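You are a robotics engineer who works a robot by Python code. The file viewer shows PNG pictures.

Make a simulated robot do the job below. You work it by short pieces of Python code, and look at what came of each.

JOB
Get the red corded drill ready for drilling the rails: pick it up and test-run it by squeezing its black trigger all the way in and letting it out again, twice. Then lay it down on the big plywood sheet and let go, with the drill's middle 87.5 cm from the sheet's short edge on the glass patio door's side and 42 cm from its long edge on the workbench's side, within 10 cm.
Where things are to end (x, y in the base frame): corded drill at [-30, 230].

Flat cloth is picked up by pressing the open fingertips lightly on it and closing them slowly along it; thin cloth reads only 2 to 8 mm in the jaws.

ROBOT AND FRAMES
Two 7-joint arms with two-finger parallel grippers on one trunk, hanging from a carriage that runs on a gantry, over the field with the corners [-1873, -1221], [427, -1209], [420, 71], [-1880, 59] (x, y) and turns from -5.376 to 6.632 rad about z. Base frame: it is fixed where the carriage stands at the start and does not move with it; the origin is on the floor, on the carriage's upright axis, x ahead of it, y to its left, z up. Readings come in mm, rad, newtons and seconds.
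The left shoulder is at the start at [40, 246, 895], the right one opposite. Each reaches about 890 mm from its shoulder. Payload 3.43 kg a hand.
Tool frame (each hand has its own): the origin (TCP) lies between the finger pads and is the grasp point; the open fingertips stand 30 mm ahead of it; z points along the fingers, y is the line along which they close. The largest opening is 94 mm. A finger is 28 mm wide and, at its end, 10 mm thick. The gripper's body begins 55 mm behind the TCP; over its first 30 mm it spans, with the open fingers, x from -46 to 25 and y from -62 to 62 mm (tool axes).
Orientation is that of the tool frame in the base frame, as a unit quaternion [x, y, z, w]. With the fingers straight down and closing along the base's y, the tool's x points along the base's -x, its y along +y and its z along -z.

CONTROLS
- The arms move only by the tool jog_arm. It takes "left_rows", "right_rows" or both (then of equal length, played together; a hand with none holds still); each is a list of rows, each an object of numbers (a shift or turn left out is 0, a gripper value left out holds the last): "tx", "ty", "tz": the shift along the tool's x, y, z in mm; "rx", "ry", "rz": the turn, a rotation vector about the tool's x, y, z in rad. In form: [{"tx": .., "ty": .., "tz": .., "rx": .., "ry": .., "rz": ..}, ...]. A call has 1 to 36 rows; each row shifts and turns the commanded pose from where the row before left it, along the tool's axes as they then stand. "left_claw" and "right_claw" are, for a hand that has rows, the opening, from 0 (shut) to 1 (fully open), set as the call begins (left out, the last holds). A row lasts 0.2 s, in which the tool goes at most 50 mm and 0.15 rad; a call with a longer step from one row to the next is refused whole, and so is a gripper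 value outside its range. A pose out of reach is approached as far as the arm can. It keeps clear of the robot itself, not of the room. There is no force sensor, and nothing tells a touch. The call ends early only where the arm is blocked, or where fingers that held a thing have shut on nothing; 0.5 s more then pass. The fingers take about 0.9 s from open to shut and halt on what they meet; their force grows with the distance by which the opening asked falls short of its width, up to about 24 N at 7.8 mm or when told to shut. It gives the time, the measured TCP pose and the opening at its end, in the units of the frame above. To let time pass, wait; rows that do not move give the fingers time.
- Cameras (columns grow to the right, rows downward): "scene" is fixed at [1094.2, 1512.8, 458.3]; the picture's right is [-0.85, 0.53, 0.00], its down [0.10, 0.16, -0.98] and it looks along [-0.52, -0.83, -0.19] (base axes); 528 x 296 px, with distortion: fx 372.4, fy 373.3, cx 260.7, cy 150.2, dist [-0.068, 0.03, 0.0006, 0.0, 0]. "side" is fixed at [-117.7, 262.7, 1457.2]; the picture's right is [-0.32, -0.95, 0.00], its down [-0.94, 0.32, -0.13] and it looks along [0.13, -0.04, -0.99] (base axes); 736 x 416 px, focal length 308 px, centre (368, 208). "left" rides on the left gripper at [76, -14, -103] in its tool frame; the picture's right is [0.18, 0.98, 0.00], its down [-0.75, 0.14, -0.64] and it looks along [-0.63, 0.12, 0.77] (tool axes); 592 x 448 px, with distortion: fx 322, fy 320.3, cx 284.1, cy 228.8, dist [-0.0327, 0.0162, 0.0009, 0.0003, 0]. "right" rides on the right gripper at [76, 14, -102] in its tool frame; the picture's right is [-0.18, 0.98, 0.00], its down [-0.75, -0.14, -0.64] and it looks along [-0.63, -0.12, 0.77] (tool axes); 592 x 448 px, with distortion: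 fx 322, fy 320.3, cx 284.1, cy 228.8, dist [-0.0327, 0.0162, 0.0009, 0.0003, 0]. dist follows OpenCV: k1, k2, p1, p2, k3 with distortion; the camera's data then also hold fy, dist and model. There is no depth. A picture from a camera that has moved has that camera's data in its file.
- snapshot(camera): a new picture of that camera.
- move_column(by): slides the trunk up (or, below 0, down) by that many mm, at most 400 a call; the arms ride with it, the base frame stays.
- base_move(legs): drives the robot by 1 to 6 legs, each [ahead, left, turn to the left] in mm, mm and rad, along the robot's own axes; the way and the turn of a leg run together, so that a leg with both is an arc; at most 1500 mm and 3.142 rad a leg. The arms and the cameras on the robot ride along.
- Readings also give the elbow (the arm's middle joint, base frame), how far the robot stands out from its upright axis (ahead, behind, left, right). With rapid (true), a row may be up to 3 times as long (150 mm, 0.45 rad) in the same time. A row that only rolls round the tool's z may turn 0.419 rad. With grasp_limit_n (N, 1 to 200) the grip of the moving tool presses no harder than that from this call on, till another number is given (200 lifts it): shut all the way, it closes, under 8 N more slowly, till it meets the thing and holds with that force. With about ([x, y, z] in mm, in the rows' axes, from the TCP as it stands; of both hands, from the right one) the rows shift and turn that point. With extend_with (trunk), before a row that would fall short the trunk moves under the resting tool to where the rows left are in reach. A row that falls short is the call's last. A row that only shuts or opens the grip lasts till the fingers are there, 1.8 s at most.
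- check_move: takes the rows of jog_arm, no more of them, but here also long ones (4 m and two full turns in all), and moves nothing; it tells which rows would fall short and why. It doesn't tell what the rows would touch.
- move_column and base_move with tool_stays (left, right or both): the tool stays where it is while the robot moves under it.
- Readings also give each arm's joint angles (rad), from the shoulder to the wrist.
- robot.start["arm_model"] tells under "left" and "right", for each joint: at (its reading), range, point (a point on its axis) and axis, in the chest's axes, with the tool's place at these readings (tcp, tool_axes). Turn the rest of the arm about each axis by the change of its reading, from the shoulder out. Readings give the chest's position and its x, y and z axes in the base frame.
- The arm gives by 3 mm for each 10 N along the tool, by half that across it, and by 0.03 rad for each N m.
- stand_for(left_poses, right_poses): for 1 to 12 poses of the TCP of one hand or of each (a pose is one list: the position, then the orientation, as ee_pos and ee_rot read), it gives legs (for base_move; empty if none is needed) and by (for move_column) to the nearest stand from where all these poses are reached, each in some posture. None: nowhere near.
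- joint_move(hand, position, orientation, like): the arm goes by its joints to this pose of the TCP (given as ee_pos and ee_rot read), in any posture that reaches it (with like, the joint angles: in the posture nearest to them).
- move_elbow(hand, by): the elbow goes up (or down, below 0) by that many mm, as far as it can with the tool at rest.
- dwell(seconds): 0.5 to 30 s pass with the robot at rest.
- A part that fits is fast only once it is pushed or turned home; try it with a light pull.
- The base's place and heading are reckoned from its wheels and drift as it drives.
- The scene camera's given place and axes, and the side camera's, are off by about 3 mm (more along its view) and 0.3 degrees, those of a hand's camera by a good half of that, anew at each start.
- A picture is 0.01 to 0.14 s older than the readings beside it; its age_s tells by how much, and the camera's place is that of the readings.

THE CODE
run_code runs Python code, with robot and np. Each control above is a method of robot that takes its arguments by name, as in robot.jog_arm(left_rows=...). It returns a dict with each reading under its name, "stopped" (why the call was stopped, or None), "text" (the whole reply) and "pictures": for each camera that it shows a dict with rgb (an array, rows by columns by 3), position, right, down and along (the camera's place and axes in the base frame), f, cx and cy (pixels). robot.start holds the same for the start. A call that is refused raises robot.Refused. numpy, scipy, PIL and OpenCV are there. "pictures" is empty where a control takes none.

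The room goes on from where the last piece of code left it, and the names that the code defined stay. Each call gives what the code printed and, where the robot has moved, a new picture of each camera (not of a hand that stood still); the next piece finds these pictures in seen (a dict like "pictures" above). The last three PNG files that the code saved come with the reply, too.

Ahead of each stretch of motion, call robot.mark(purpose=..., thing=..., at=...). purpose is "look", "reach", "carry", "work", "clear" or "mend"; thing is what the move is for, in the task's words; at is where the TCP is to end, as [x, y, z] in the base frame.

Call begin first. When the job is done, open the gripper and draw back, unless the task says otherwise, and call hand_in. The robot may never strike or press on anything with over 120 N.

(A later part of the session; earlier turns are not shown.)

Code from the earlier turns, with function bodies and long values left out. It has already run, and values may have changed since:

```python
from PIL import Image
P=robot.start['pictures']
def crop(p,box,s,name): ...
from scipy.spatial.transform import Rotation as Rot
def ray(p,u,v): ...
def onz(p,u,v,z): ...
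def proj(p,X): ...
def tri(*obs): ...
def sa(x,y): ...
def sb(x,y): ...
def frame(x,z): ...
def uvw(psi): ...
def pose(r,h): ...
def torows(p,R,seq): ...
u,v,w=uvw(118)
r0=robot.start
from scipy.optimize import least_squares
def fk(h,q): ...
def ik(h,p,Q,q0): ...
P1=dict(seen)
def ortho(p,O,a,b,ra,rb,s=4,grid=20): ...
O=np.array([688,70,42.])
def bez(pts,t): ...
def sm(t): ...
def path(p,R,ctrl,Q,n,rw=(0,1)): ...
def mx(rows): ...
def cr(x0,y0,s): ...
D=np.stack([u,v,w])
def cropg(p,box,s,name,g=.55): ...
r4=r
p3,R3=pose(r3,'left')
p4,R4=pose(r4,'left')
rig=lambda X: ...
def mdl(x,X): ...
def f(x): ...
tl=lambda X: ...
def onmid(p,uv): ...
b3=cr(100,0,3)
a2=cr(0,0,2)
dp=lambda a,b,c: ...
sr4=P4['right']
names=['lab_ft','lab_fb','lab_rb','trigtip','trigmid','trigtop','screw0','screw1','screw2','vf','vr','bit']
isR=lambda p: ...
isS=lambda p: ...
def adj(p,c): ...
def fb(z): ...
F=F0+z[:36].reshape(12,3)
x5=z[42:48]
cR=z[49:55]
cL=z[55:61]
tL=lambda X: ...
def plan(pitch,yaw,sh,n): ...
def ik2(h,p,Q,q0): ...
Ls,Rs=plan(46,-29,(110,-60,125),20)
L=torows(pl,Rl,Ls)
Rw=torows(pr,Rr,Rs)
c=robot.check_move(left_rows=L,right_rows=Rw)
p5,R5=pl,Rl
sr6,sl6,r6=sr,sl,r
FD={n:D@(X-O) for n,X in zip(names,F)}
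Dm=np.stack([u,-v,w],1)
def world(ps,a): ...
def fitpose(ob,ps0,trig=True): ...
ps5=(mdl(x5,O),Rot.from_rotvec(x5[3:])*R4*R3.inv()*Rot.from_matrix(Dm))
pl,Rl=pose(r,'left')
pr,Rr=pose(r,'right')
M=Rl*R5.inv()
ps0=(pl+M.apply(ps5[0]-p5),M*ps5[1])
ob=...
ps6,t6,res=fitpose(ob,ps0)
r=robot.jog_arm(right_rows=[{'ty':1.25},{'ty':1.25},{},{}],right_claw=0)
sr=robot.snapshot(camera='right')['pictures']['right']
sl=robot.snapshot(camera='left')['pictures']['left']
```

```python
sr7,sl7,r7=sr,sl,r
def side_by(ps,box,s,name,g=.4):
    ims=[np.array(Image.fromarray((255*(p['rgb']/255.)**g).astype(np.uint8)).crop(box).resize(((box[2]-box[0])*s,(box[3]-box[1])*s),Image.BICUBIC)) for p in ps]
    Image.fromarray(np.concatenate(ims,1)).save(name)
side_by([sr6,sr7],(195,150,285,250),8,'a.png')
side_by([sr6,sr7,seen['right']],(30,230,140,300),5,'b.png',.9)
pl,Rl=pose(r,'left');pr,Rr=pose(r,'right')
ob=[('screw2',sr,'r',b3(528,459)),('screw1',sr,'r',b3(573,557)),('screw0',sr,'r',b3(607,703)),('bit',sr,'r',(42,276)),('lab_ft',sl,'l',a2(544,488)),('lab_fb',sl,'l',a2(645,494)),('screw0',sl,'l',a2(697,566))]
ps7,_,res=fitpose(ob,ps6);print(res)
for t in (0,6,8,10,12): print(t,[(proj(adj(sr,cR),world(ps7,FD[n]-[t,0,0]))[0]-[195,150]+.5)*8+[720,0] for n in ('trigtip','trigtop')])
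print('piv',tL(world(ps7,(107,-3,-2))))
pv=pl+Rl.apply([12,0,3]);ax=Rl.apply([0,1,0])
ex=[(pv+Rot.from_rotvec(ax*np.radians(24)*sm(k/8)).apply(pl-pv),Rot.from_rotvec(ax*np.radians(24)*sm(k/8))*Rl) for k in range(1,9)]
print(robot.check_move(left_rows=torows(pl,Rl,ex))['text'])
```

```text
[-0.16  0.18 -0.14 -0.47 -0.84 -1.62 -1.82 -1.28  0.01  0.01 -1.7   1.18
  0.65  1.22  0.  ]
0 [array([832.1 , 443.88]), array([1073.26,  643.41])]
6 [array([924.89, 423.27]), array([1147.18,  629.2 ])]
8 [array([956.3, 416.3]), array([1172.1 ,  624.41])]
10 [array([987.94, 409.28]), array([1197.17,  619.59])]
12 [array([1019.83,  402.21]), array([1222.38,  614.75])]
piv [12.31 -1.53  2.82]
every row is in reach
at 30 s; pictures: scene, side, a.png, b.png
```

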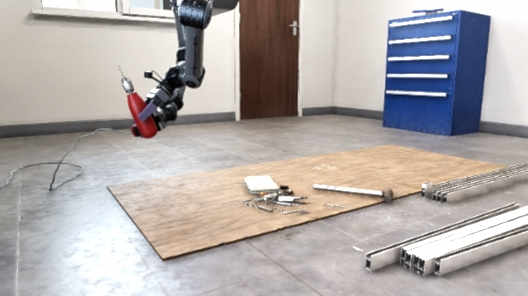

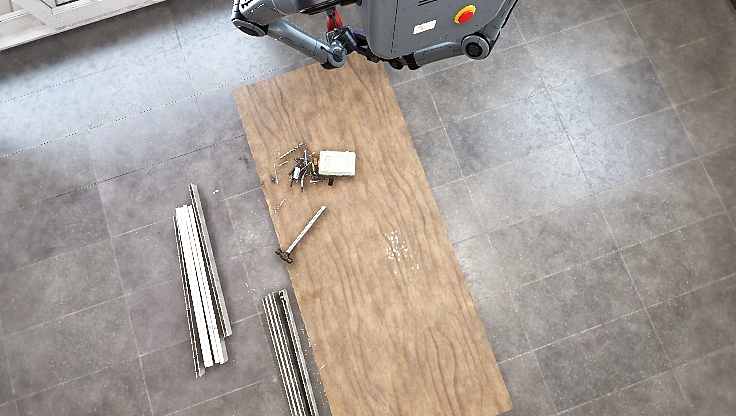

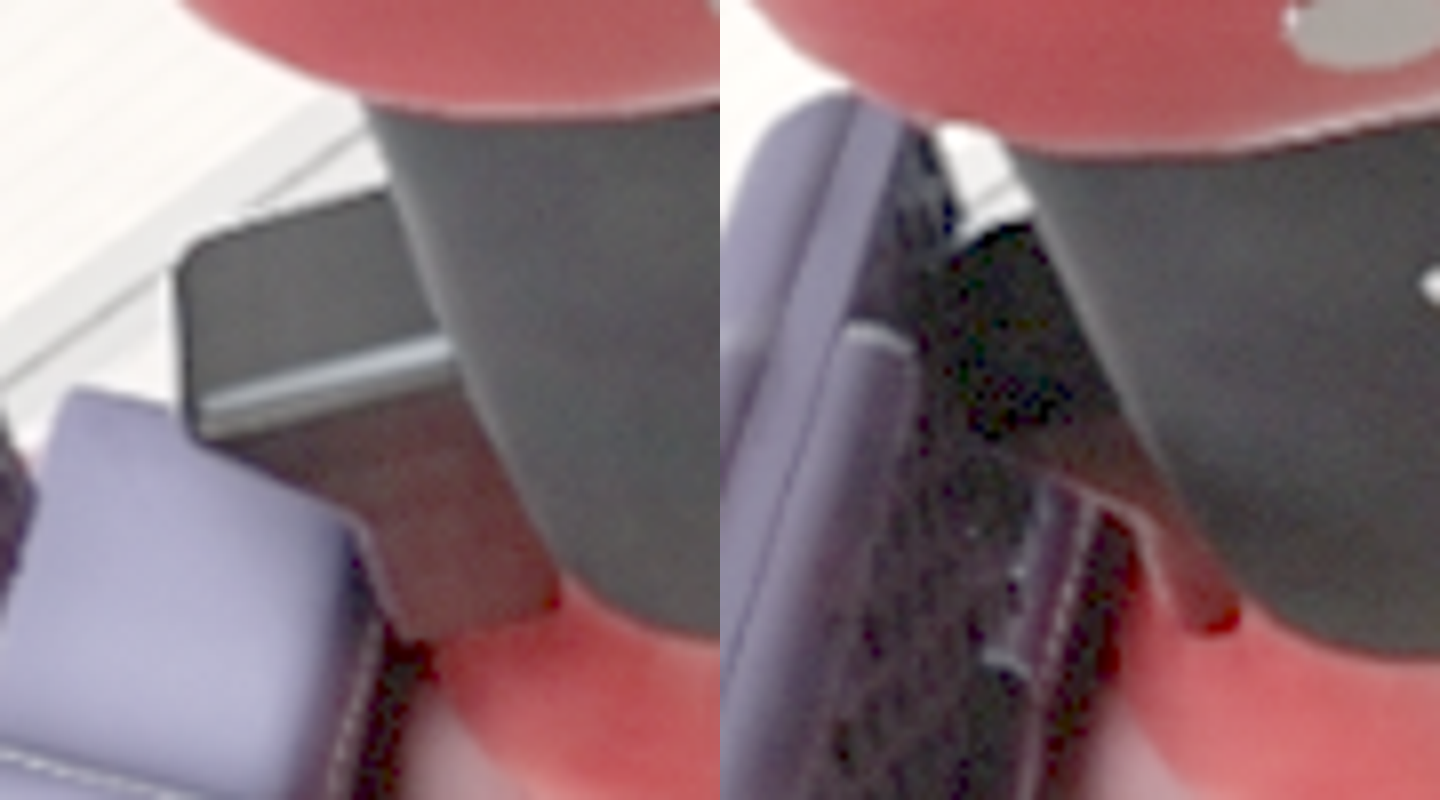

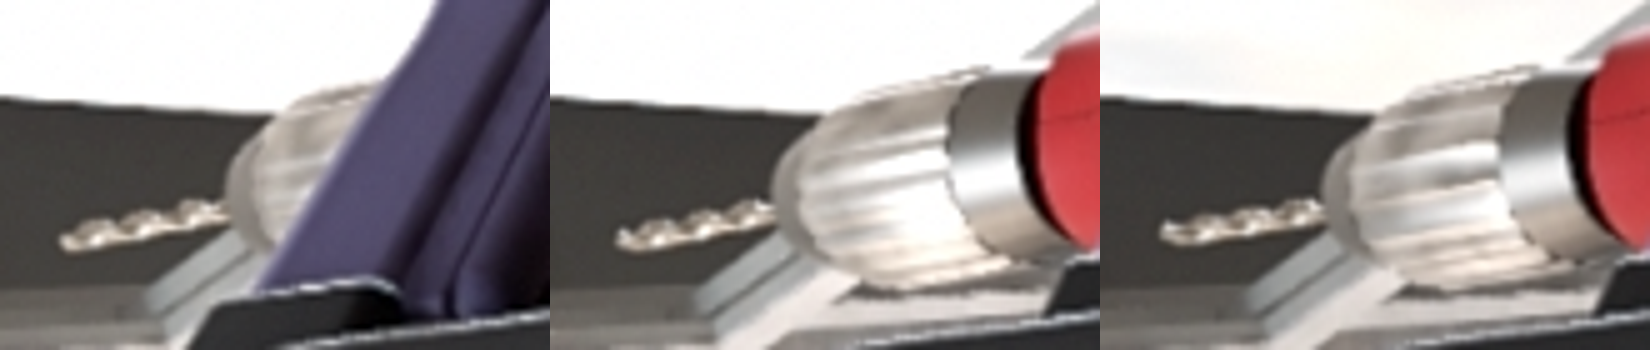

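```python
robot.mark(purpose='mend',thing='red corded drill',at=ex[-1][0].tolist())
r=robot.jog_arm(left_rows=torows(pl,Rl,ex));print(r['text'])
if r['stopped'] is None and 62<r['left_opening']<69:
    sl=robot.snapshot(camera='left')['pictures']['left'];cropg(sl,(0,0,592,448),1,'c.png',.6)
    robot.mark(purpose='work',thing="drill's black trigger",at=list(r['right_ee_pos']))
    r=robot.jog_arm(right_rows=[{},{},{}],right_claw=0.88);print(r['text'])
sr=robot.snapshot(camera='right')['pictures']['right'];sl=robot.snapshot(camera='left')['pictures']['left']
cropg(sl,(0,0,592,448),2,'a.png',.6)
cropg(sr,(100,0,500,300),3,'b.png',.55)
```

```text
time: 32.0
left_ee_pos: [735.6, 100.4, 325.0]
left_ee_rot: [0.818, -0.002, 0.575, -0.007]
left_opening: 65.5
left_joint angles: [0.269, 0.487, -1.866, 1.405, 1.459, -0.529, -2.389]
left_elbow: [512.0, 325.7, 591.3]
right_ee_pos: [711.4, 14.0, 265.6]
right_ee_rot: [0.624, -0.45, 0.153, -0.62]
right_opening: 54.3
right_joint angles: [-0.19, 0.033, -0.726, 1.03, 0.038, 0.522, -1.269]
right_elbow: [392.4, -291.1, 554.9]
left joints allow a turn about the tool's z of: [0.524, -6.283]
trunk travel left (down, up): [-48.0, 733.0]
robot x, y, heading: [395.5, -60.4, 0.0]
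stands out: [373.0, 94.0, 458.0, 318.0]
chest position: [394.3, -56.9, 895.1]
chest axes: [[1.0, -0.0016, -0.0006], [0.0016, 1.0, -0.0001], [0.0006, 0.0001, 1.0]]
time: 34.3
left_ee_pos: [735.0, 100.6, 322.9]
left_ee_rot: [0.818, -0.006, 0.575, -0.008]
left_opening: 65.7
left_joint angles: [0.269, 0.487, -1.866, 1.403, 1.454, -0.527, -2.396]
left_elbow: [511.0, 323.2, 591.6]
right_ee_pos: [711.8, 15.6, 264.2]
right_ee_rot: [0.624, -0.446, 0.151, -0.624]
right_opening: 82.4
right_joint angles: [-0.182, 0.031, -0.73, 1.019, 0.031, 0.534, -1.267]
right_elbow: [396.2, -291.3, 559.2]
right joints allow a turn about the tool's z of: [1.745, -3.142]
trunk travel left (down, up): [-48.0, 733.0]
robot x, y, heading: [395.5, -60.4, 0.0]
stands out: [373.0, 94.0, 458.0, 318.0]
chest position: [394.4, -56.9, 895.1]
chest axes: [[1.0, -0.0016, -0.0005], [0.0016, 1.0, -0.0001], [0.0005, 0.0001, 1.0]]
at 34 s; pictures: scene, right, left, side, c.png, a.png, b.png
```

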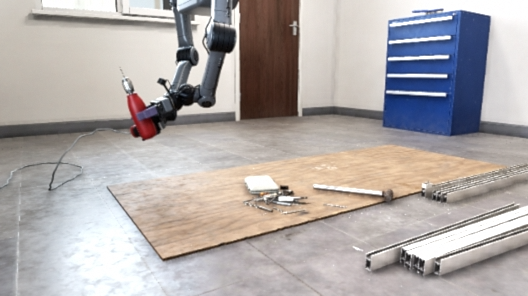

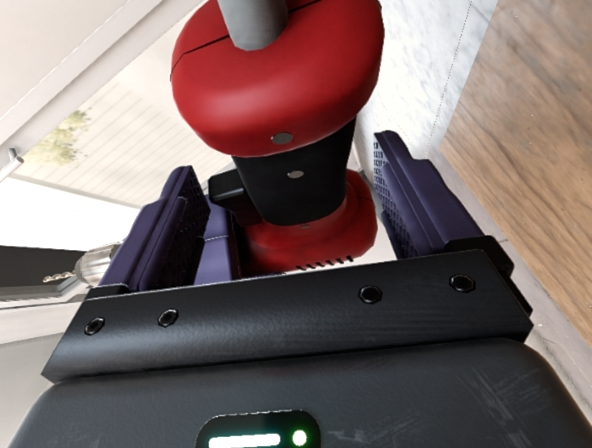

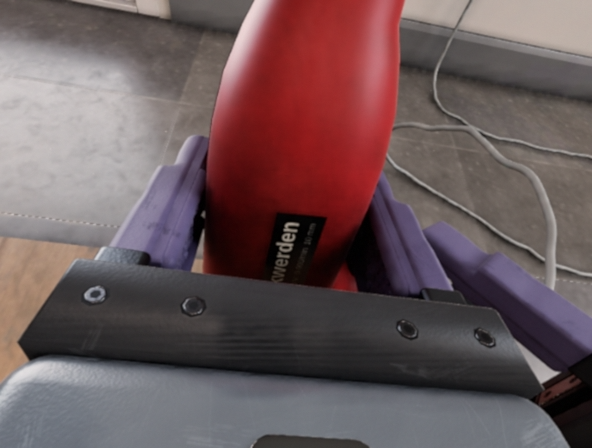

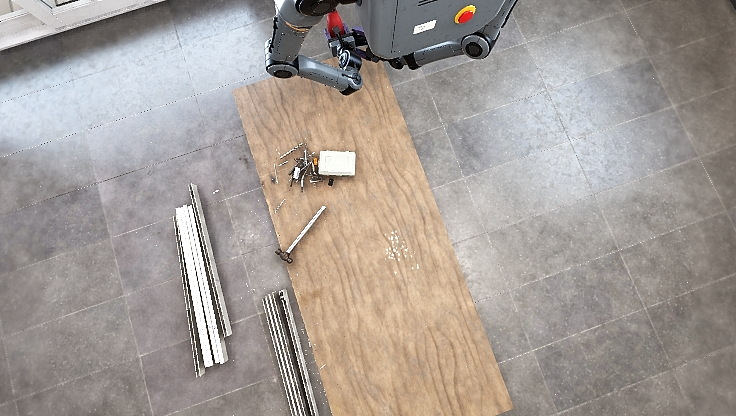

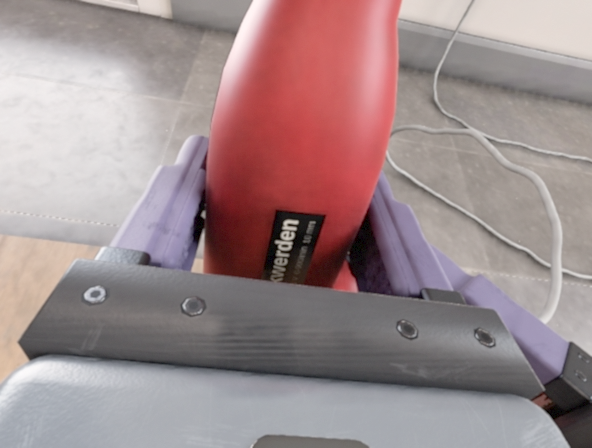

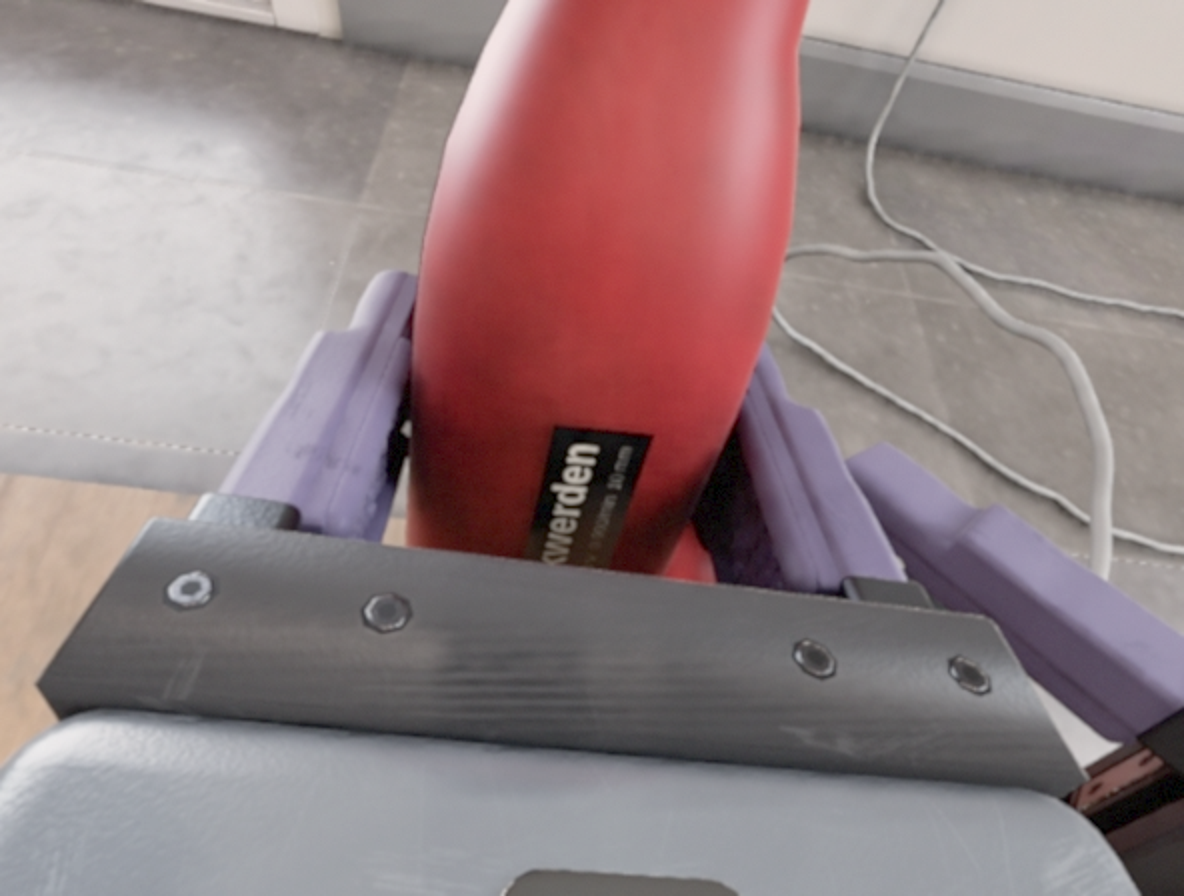

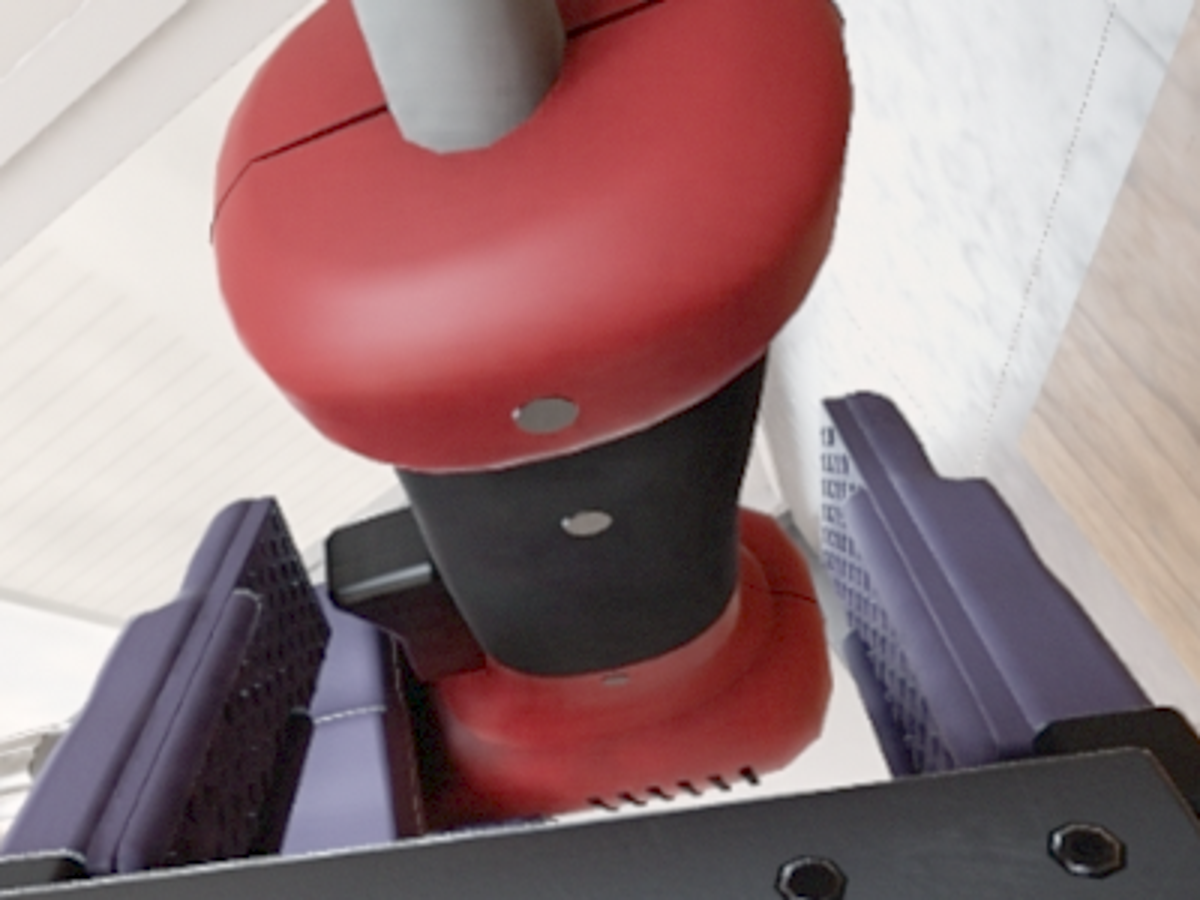

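```python
sr8,sl8,r8=sr,sl,r
pl,Rl=pose(r,'left');pr,Rr=pose(r,'right')
ob=[('screw2',sr,'r',b3(546,415)),('screw1',sr,'r',b3(586,523)),('screw0',sr,'r',b3(614,680)),('trigtip',sr,'r',b3(331,600)),('trigtop',sr,'r',b3(420,682)),('vr',sr,'r',b3(748,767)),('bit',sr,'r',(42,279)),('lab_ft',sl,'l',a2(554,426)),('lab_fb',sl,'l',a2(654,435))]
ps8,t8,res=fitpose(ob,ps7);print(t8,res,tL(world(ps8,FD['trigtop'])),tl(world(ps8,FD['trigtip'])),tL(world(ps8,(107,-3,-2))))
robot.mark(purpose='work',thing="drill's black trigger",at=list(r['right_ee_pos']))
r=robot.jog_arm(right_rows=[{},{},{},{}],right_claw=0);print(r['time'],r['stopped'],r['right_opening'],r['left_opening'])
sr9=robot.snapshot(camera='right')['pictures']['right']
if r['right_opening']<54.7:
    r=robot.jog_arm(right_rows=[{},{}],right_claw=1.0);print(r['text'])
sr=robot.snapshot(camera='right')['pictures']['right'];sl=robot.snapshot(camera='left')['pictures']['left']
side_by([sr8,sr9,sr],(195,150,285,250),6,'a.png')
cropg(sl,(0,0,592,448),2,'b.png',.6)
```

```text
-0.8037169572740619 [-0.33 -0.37  0.46  0.15  1.05 -0.21 -0.37  1.2   0.78 -0.31  0.29  0.38
  0.39  0.54  0.73 -0.63 -0.27 -0.51 -0.01] [-20.57  38.1    6.95] [  1.59 -34.62  15.31] [10.71 -1.56  7.85]
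36.0 None 53.8 65.4
time: 37.8
left_ee_pos: [734.5, 100.6, 324.7]
left_ee_rot: [0.819, -0.005, 0.574, -0.006]
left_opening: 62.6
left_joint angles: [0.267, 0.487, -1.862, 1.405, 1.454, -0.525, -2.393]
left_elbow: [506.9, 320.4, 588.9]
right_ee_pos: [711.7, 15.3, 264.7]
right_ee_rot: [-0.624, 0.447, -0.148, 0.624]
right_opening: 93.8
right_joint angles: [-0.183, 0.035, -0.73, 1.025, 0.028, 0.527, -1.262]
right_elbow: [396.0, -292.8, 556.1]
right joints allow a turn about the tool's z of: [1.745, -3.142]
trunk travel left (down, up): [-48.0, 733.0]
robot x, y, heading: [395.5, -60.4, 0.0]
stands out: [372.0, 94.0, 458.0, 319.0]
chest position: [394.3, -57.0, 895.1]
chest axes: [[1.0, -0.0016, -0.0006], [0.0016, 1.0, -0.0002], [0.0006, 0.0002, 1.0]]
at 38 s; pictures: scene, right, left, side, a.png, b.png
```

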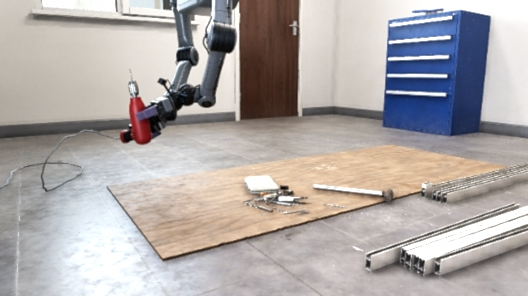

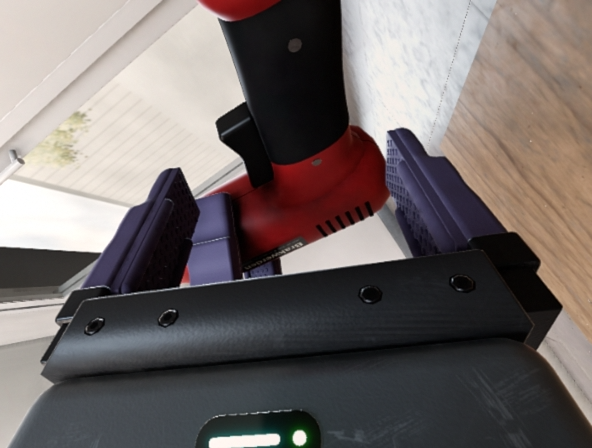

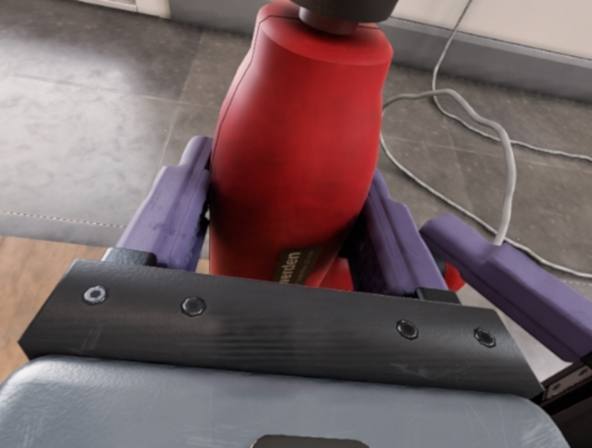

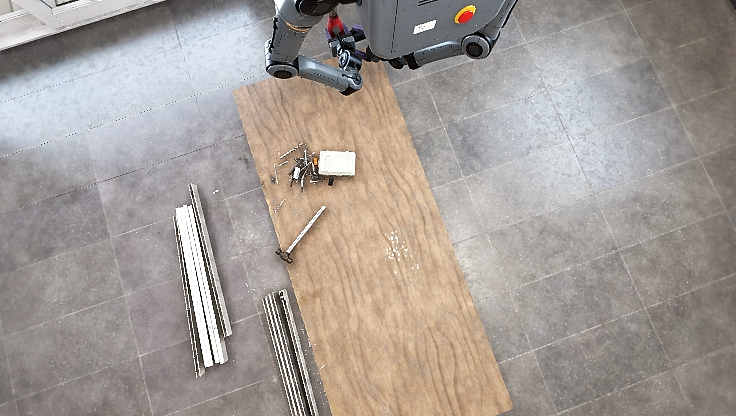

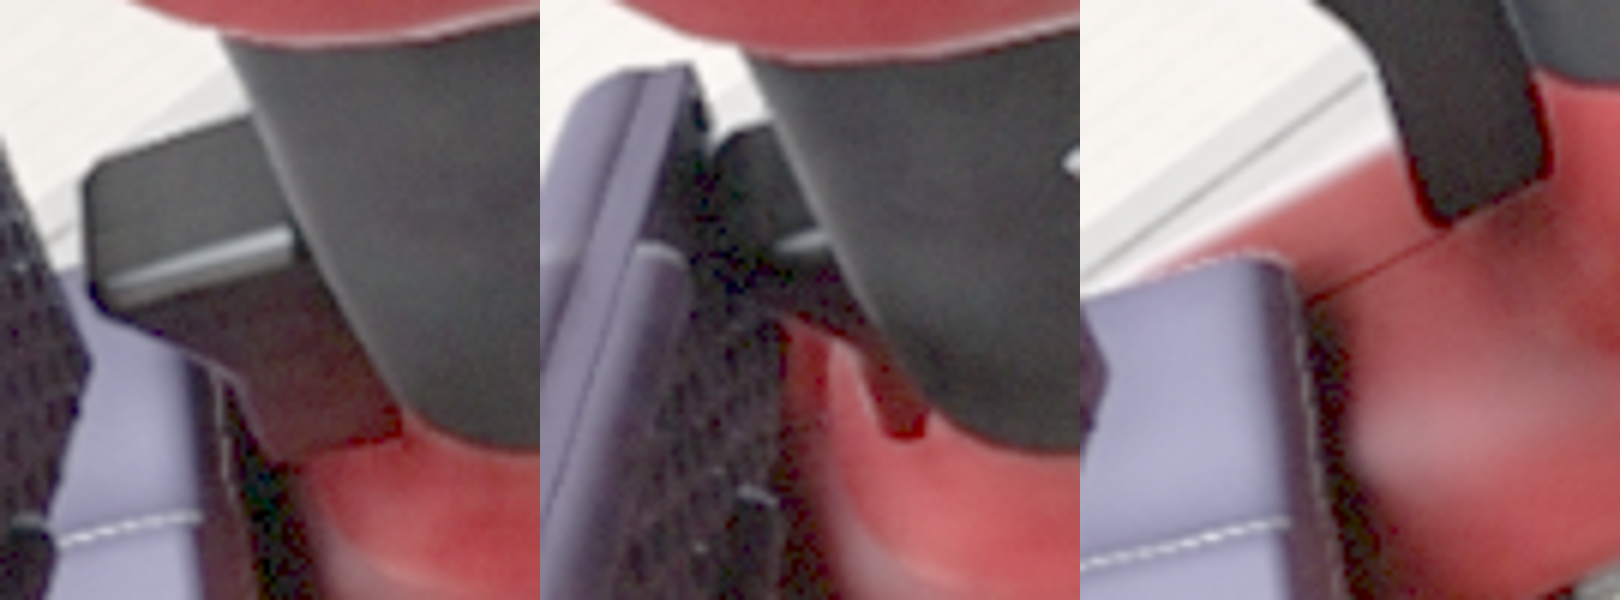

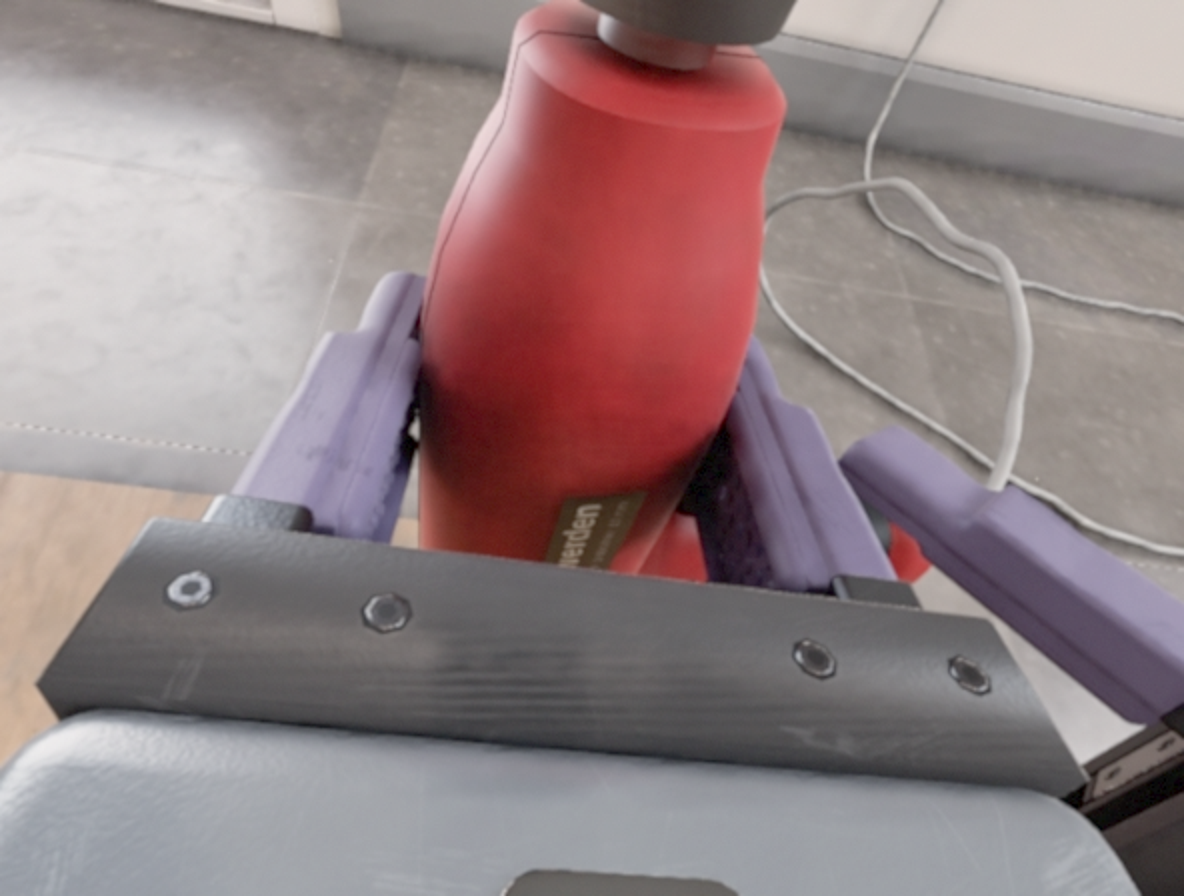

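```python
sr10,sl10,r10=seen['right'],seen['left'],r;P10=dict(seen)
cropg(sr10,(100,0,500,300),3,'b.png',.55)
cropg(sl10,(0,0,592,448),2,'a.png',.6)
cropg(P10['scene'],(90,55,230,165),8,'c.png',.8)
```

```text
at 38 s; pictures: b.png, a.png, c.png
```

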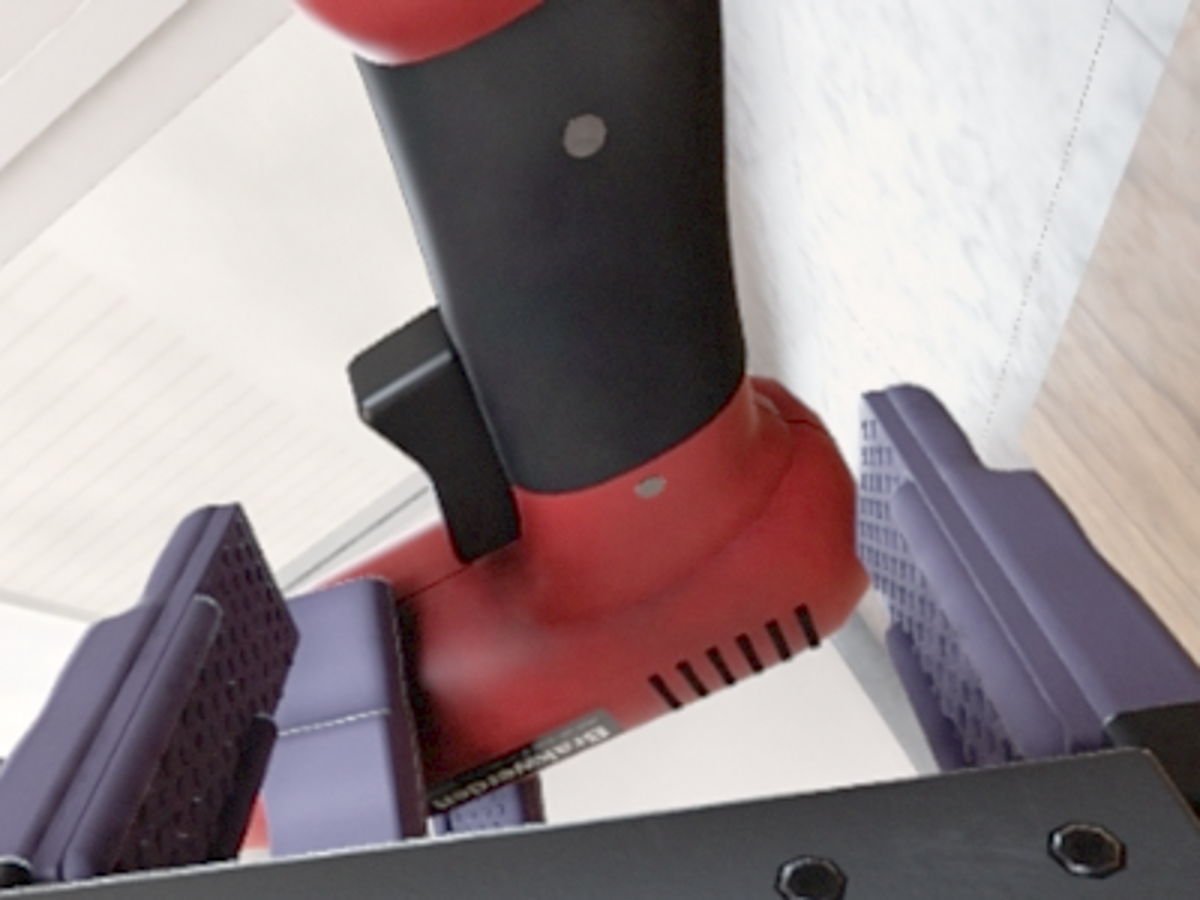

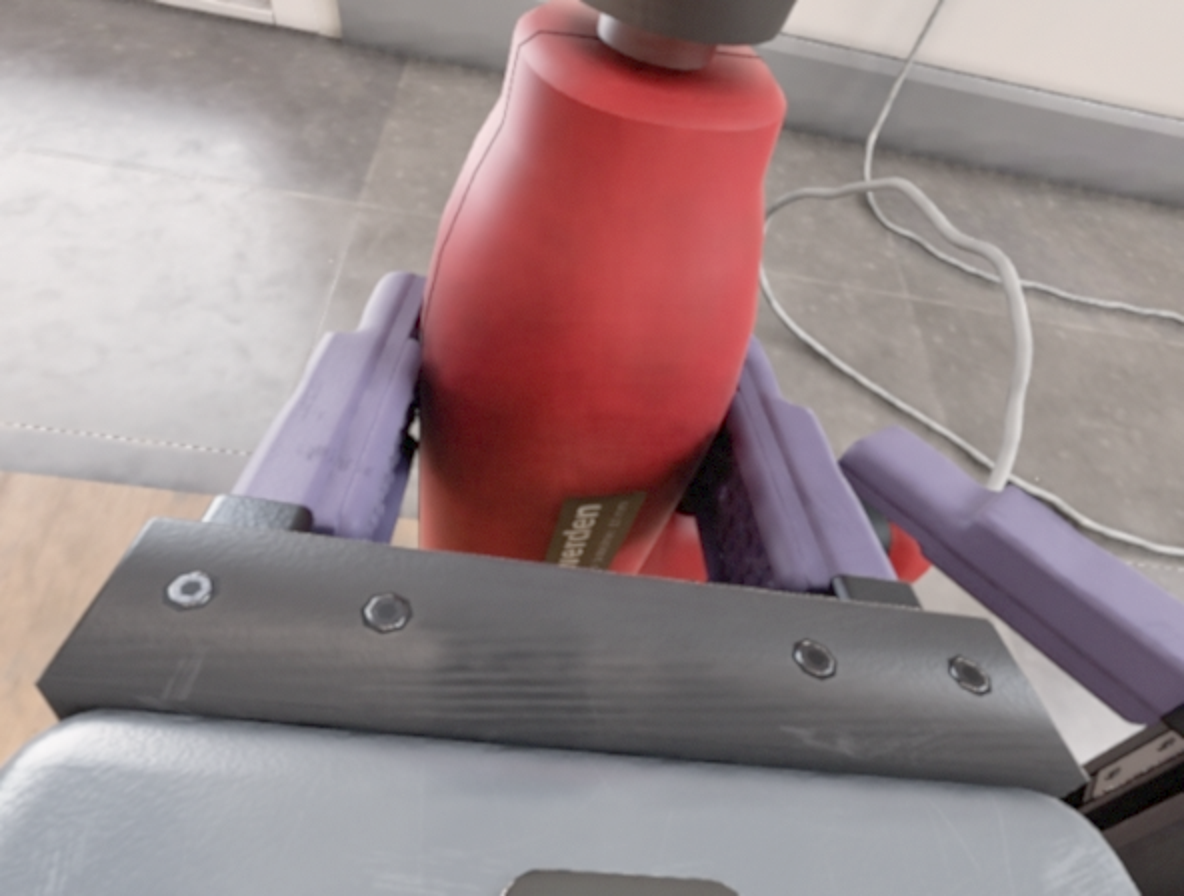

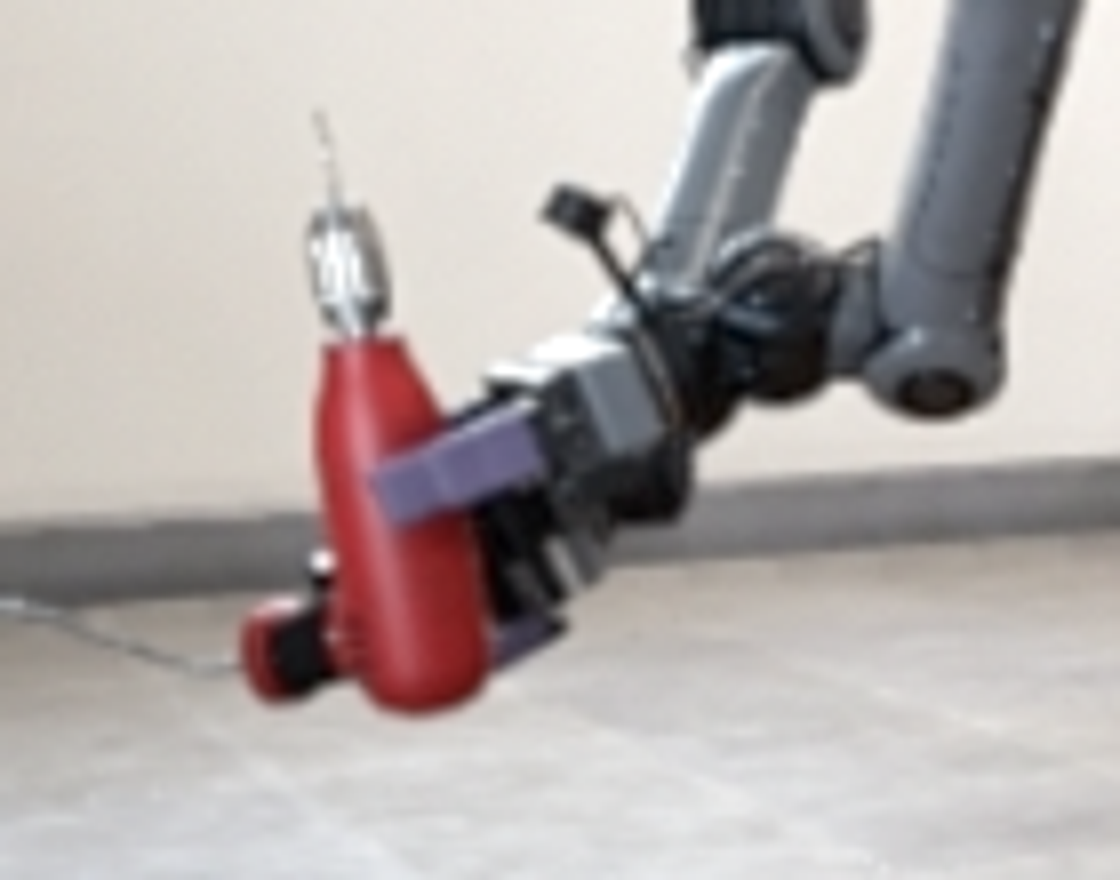

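```python
sr,sl=sr10,sl10
pl,Rl=pose(r,'left');pr,Rr=pose(r,'right')
ob=[('screw1',sr,'r',b3(585,135)),('screw0',sr,'r',b3(650,487)),('trigtip',sr,'r',b3(362,418)),('trigmid',sr,'r',b3(427,470)),('trigtop',sr,'r',b3(463,561)),('vr',sr,'r',b3(803,606)),('vf',sr,'r',b3(653,677)),('lab_rb',sr,'r',b3(604,710)),('bit',P10['scene'],'s',cr(90,55,8)(318,112)),('lab_ft',sl,'l',a2(564,498)),('lab_fb',sl,'l',a2(648,490))]
ps10,t10,res=fitpose(ob,ps8);print(t10,res)
for a in [(0,-3,-2),(80,-3,-2),(93,-3,-2),(107,-3,-2),(120,-3,-2),(135,-3,-2),(20,140,-11),FD['trigtop']]: print(a,tL(world(ps10,a)),world(ps10,a),tl(world(ps10,a)))
print((Rl.inv()*ps10[1]).as_matrix());print(ps10[1].as_matrix())
print((pose(r8,'left')[1].inv()*ps8[1]).as_matrix())
```

```text
-0.07225102083692342 [-0.28  0.12  0.27 -0.39 -0.23 -0.77  0.47  0.34  0.3   1.7   0.4  -0.6
  0.58 -0.13 -0.49  0.36 -0.18 -0.75  0.63 -0.87 -0.45  0.35 -0.  ]
(0, -3, -2) [-108.33    0.82   38.91] [734.11 101.57 209.6 ] [-31.    57.16  82.18]
(80, -3, -2) [-30.28  -0.03  21.35] [744.23 101.17 288.95] [-54.67 -18.95  75.32]
(93, -3, -2) [-17.6   -0.17  18.49] [745.88 101.11 301.85] [-58.51 -31.32  74.21]
(107, -3, -2) [-3.94 -0.32 15.42] [747.65 101.04 315.74] [-62.66 -44.64  73.01]
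(120, -3, -2) [ 8.74 -0.45 12.57] [749.3  100.97 328.63] [-66.5  -57.01  71.89]
(135, -3, -2) [23.37 -0.61  9.28] [751.19 100.9  343.51] [-70.94 -71.28  70.61]
(20, 140, -11) [-79.05 138.76  71.23] [774.3  -36.66 223.94] [88.63  4.53 20.14]
[75.6  36.5   0.52] [-32.95  39.2   27.67] [749.22  62.02 283.68] [-20.87 -22.97  54.66]
[[ 0.98 -0.05 -0.21]
 [-0.01 -0.98  0.2 ]
 [-0.22 -0.2  -0.96]]
[[ 0.13 -0.2  -0.97]
 [-0.    0.98 -0.2 ]
 [ 0.99  0.03  0.12]]
[[ 1.   -0.   -0.01]
 [-0.   -1.    0.04]
 [-0.01 -0.04 -1.  ]]
at 38 s; pictures: none, as the robot has not moved
```

```python
def dvec(ps,a): return ps[1].apply([a[0],-a[1],a[2]])
hh=dvec(ps10,(-.16,1,-.05));hh/=np.linalg.norm(hh)
uu=dvec(ps10,(1,.16,0));uu-=hh*(uu@hh);uu/=np.linalg.norm(uu);ww=np.cross(hh,uu)
th=np.radians(20);zz=-hh*np.sin(th)-ww*np.cos(th)
RH=frame(hh,zz);Hc=world(ps10,(24.3,102.5,-8.5));Hq=Hc-14*zz
print(tl(Hc),tl(Hq),np.degrees((Rr.inv()*RH).as_rotvec()))
th_=lambda X:RH.inv().apply(X-Hq)
for n in ['trigtip','screw1','screw2','screw0']: print(n,th_(world(ps10,FD[n])))
print('trig root low',th_(world(ps10,(51,83,-16))))
for cam in (sr,adj(sr,cR)):
  for xy in [(362,75),(400,200),(436,305),(721,30),(726,200),(745,350)]:
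    o,d=ray(cam,*b3(*xy));X=o+d*((Hc-o)@ww)/(d@ww);print(xy,th_(X))
print(robot.check_move(right_rows=torows(pr,Rr,path(pr,Rr,[Hq],RH,6)))['text'])
# lay-down poses
def laid(psi,mid=(-30,230)):
    a,b,c=uvw(psi);Q=Rot.from_matrix(np.stack([a,-b,c],1))
    return (np.array([*mid,42.])-110*a-37*b,Q)
def carry(psA,psB,p,Q):
    M=psB[1]*psA[1].inv();return psB[0]+M.apply(p-psA[0]),M*Q
for psi,bx,by,hd in [(20,-200,50,25),(30,-200,50,30),(30,-190,50,40),(45,-170,50,45),(55,-150,45,55)]:
    pf=laid(psi);Bh=Rot.from_rotvec([0,0,np.radians(hd)]);c0=np.array([bx,by,850.])
    print(psi,bx,by,hd,'bit',world(pf,FD['bit']))
    for h,(p_,Q_),q0 in [('left',(pl,Rl),[.1,.4,-1,.9,-.4,-.6,-1.4]),('right',(Hq,RH),[0,0,-.7,.8,-.6,-.5,-.5])]:
        a,A=carry(ps10,pf,p_,Q_);q,e=ik2(h,Bh.inv().apply(a-c0),Bh.inv()*A,np.array(q0));print('  ',h,a,q,round(e,1))
print('hammer end',onz(P1['side'],324,207,20))
```

```text
[54.37  9.28 35.47] [53.58 11.67 21.69] [ 9.56  4.02 -8.79]
trigtip [-28.07 -41.42  19.16]
screw1 [ 2.8   0.35 -5.59]
screw2 [ 28.51  -0.01 -18.58]
screw0 [-58.95  -2.39  17.49]
trig root low [-18.73 -23.28  30.02]
(362, 75) [ 13.85 -20.52   8.96]
(400, 200) [ -1.23 -22.48  14.45]
(436, 305) [-17.48 -24.02  20.36]
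(721, 30) [ 2.19 21.61 13.2 ]
(726, 200) [-20.18  20.    21.35]
(745, 350) [-48.97  20.54  31.82]
(362, 75) [ 14.78 -20.46   8.62]
(400, 200) [ -0.67 -22.44  14.24]
(436, 305) [-17.31 -23.99  20.3 ]
(721, 30) [ 2.91 22.69 12.94]
(726, 200) [-20.01  21.09  21.28]
(745, 350) [-49.5   21.7   32.02]
every row is in reach
20 -200 50 25 bit [122.02 323.18  39.28]
   left [-40.56 271.39  53.96] [ 0.33  0.22 -1.2   0.66 -0.74 -0.37 -1.71] 0.0
   right [-87.1  133.81  46.4 ] [-0.13  0.04 -0.94  0.83 -0.08 -0.36 -0.36] 0.0
30 -200 50 30 bit [103.53 348.16  39.28]
   left [-47.59 268.93  53.96] [ 0.32  0.18 -1.16  0.64 -0.71 -0.39 -1.66] 0.0
   right [-69.53 125.35  46.4 ] [-0.11  0.1  -0.9   0.88 -0.18 -0.37 -0.42] 0.0
30 -190 50 40 bit [103.53 348.16  39.28]
   left [-47.59 268.93  53.96] [ 0.36  0.02 -1.08  0.43 -0.71 -0.46 -1.93] 0.2
   right [-69.53 125.35  46.4 ] [-0.19  0.13 -0.85  0.94 -0.1  -0.35 -0.35] 0.0
45 -170 50 45 bit [ 68.39 378.69  39.28]
   left [-57.07 263.05  53.96] [ 0.3   0.11 -1.16  0.62 -0.68 -0.44 -1.66] 0.0
   right [-41.1  118.69  46.4 ] [-0.17  0.19 -0.84  0.96 -0.22 -0.36 -0.44] 0.0
55 -150 45 55 bit [ 41.08 393.52  39.28]
   left [-62.39 257.84  53.96] [ 0.3   0.07 -1.15  0.59 -0.66 -0.46 -1.67] 0.1
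   right [-21.6  118.45  46.4 ] [-0.2   0.23 -0.81  1.   -0.23 -0.35 -0.45] 0.0
hammer end [135.58 395.48  20.  ]
at 38 s; pictures: scene, side
```

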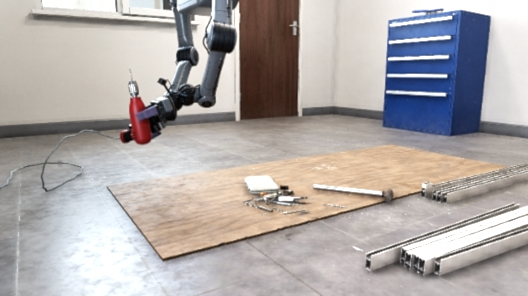

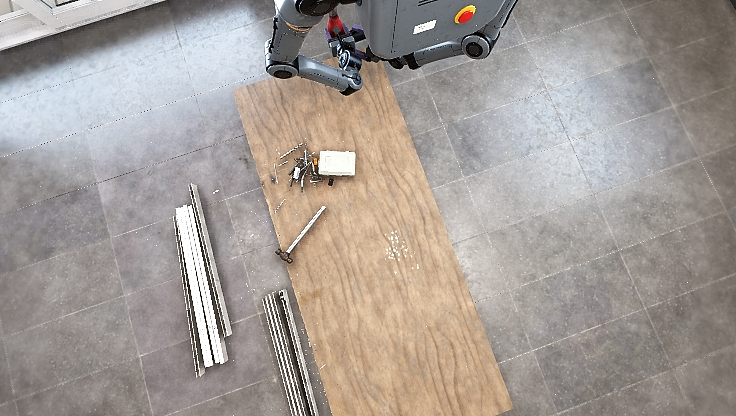

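```python
for cam in (sr,adj(sr,cR)):
    print(proj(cam,[pr+Rr.apply([14,47,30]),pr+Rr.apply([14,-47,30]),pr+Rr.apply([-14,-47,30])])*2)
for cam,rr in [(sr4,r4),(sr6,r6),(sr8,r8),(sr10,r10),(P['right'],r0)]:
    a,A=pose(rr,'right');print(A.inv().apply(cam['position']-a),1000*A.inv().apply(cam['along']))
```

```text
[[780.72 257.29]
 [364.27 329.44]
 [405.66 424.28]]
[[773.54 256.91]
 [367.06 327.02]
 [407.17 420.21]]
[  75.9    13.02 -102.84] [-630.3  -118.97  767.14]
[  75.38   15.29 -100.83] [-630.75 -116.67  767.23]
[  76.92   12.68 -102.14] [-630.49 -116.73  767.4 ]
[  76.28   12.45 -102.3 ] [-631.85 -118.13  766.14]
[  75.2   14.5 -102.9] [-631.4 -119.1  766.2]
at 38 s; pictures: none, as the robot has not moved
```

```python
Hq2=Hq+RH.apply([1.5,-0.5,0])
robot.mark(purpose='mend',thing='red corded drill',at=Hq2.tolist())
r=robot.jog_arm(right_rows=torows(pr,Rr,path(pr,Rr,[Hq2],RH,6)));print(r['stopped'],r['left_opening'],th_(np.array(r['right_ee_pos'])))
if r['stopped'] is None and abs(r['left_opening']-62.6)<1.0:
    r=robot.jog_arm(right_rows=[{}],right_claw=0);print(r['text'])
sr=robot.snapshot(camera='right')['pictures']['right'];sl=robot.snapshot(camera='left')['pictures']['left']
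cropg(sr,(100,0,500,300),3,'b.png',.5)
cropg(sl,(0,0,592,448),2,'a.png',.6)
```

```text
None 62.6 [ 0.71 -3.34  0.86]
time: 41.4
left_ee_pos: [734.7, 101.7, 324.1]
left_ee_rot: [0.817, 0.001, 0.576, -0.002]
left_opening: 62.6
left_joint angles: [0.265, 0.489, -1.861, 1.403, 1.454, -0.52, -2.377]
left_elbow: [506.9, 320.4, 588.9]
right_ee_pos: [752.7, -10.9, 233.1]
right_ee_rot: [-0.594, 0.411, -0.252, 0.644]
right_opening: 44.4
right_joint angles: [0.07, -0.164, -0.642, 0.386, 0.115, 0.99, -1.33]
right_elbow: [484.2, -227.3, 566.4]
right joints allow a turn about the tool's z of: [0.698, 0.0]
trunk travel left (down, up): [-48.0, 733.0]
robot x, y, heading: [395.6, -60.3, 0.0]
stands out: [394.0, 94.0, 458.0, 312.0]
chest position: [394.2, -56.8, 895.1]
chest axes: [[1.0, -0.0016, -0.0007], [0.0016, 1.0, -0.0001], [0.0007, 0.0001, 1.0]]
at 41 s; pictures: scene, right, side, b.png, a.png
```

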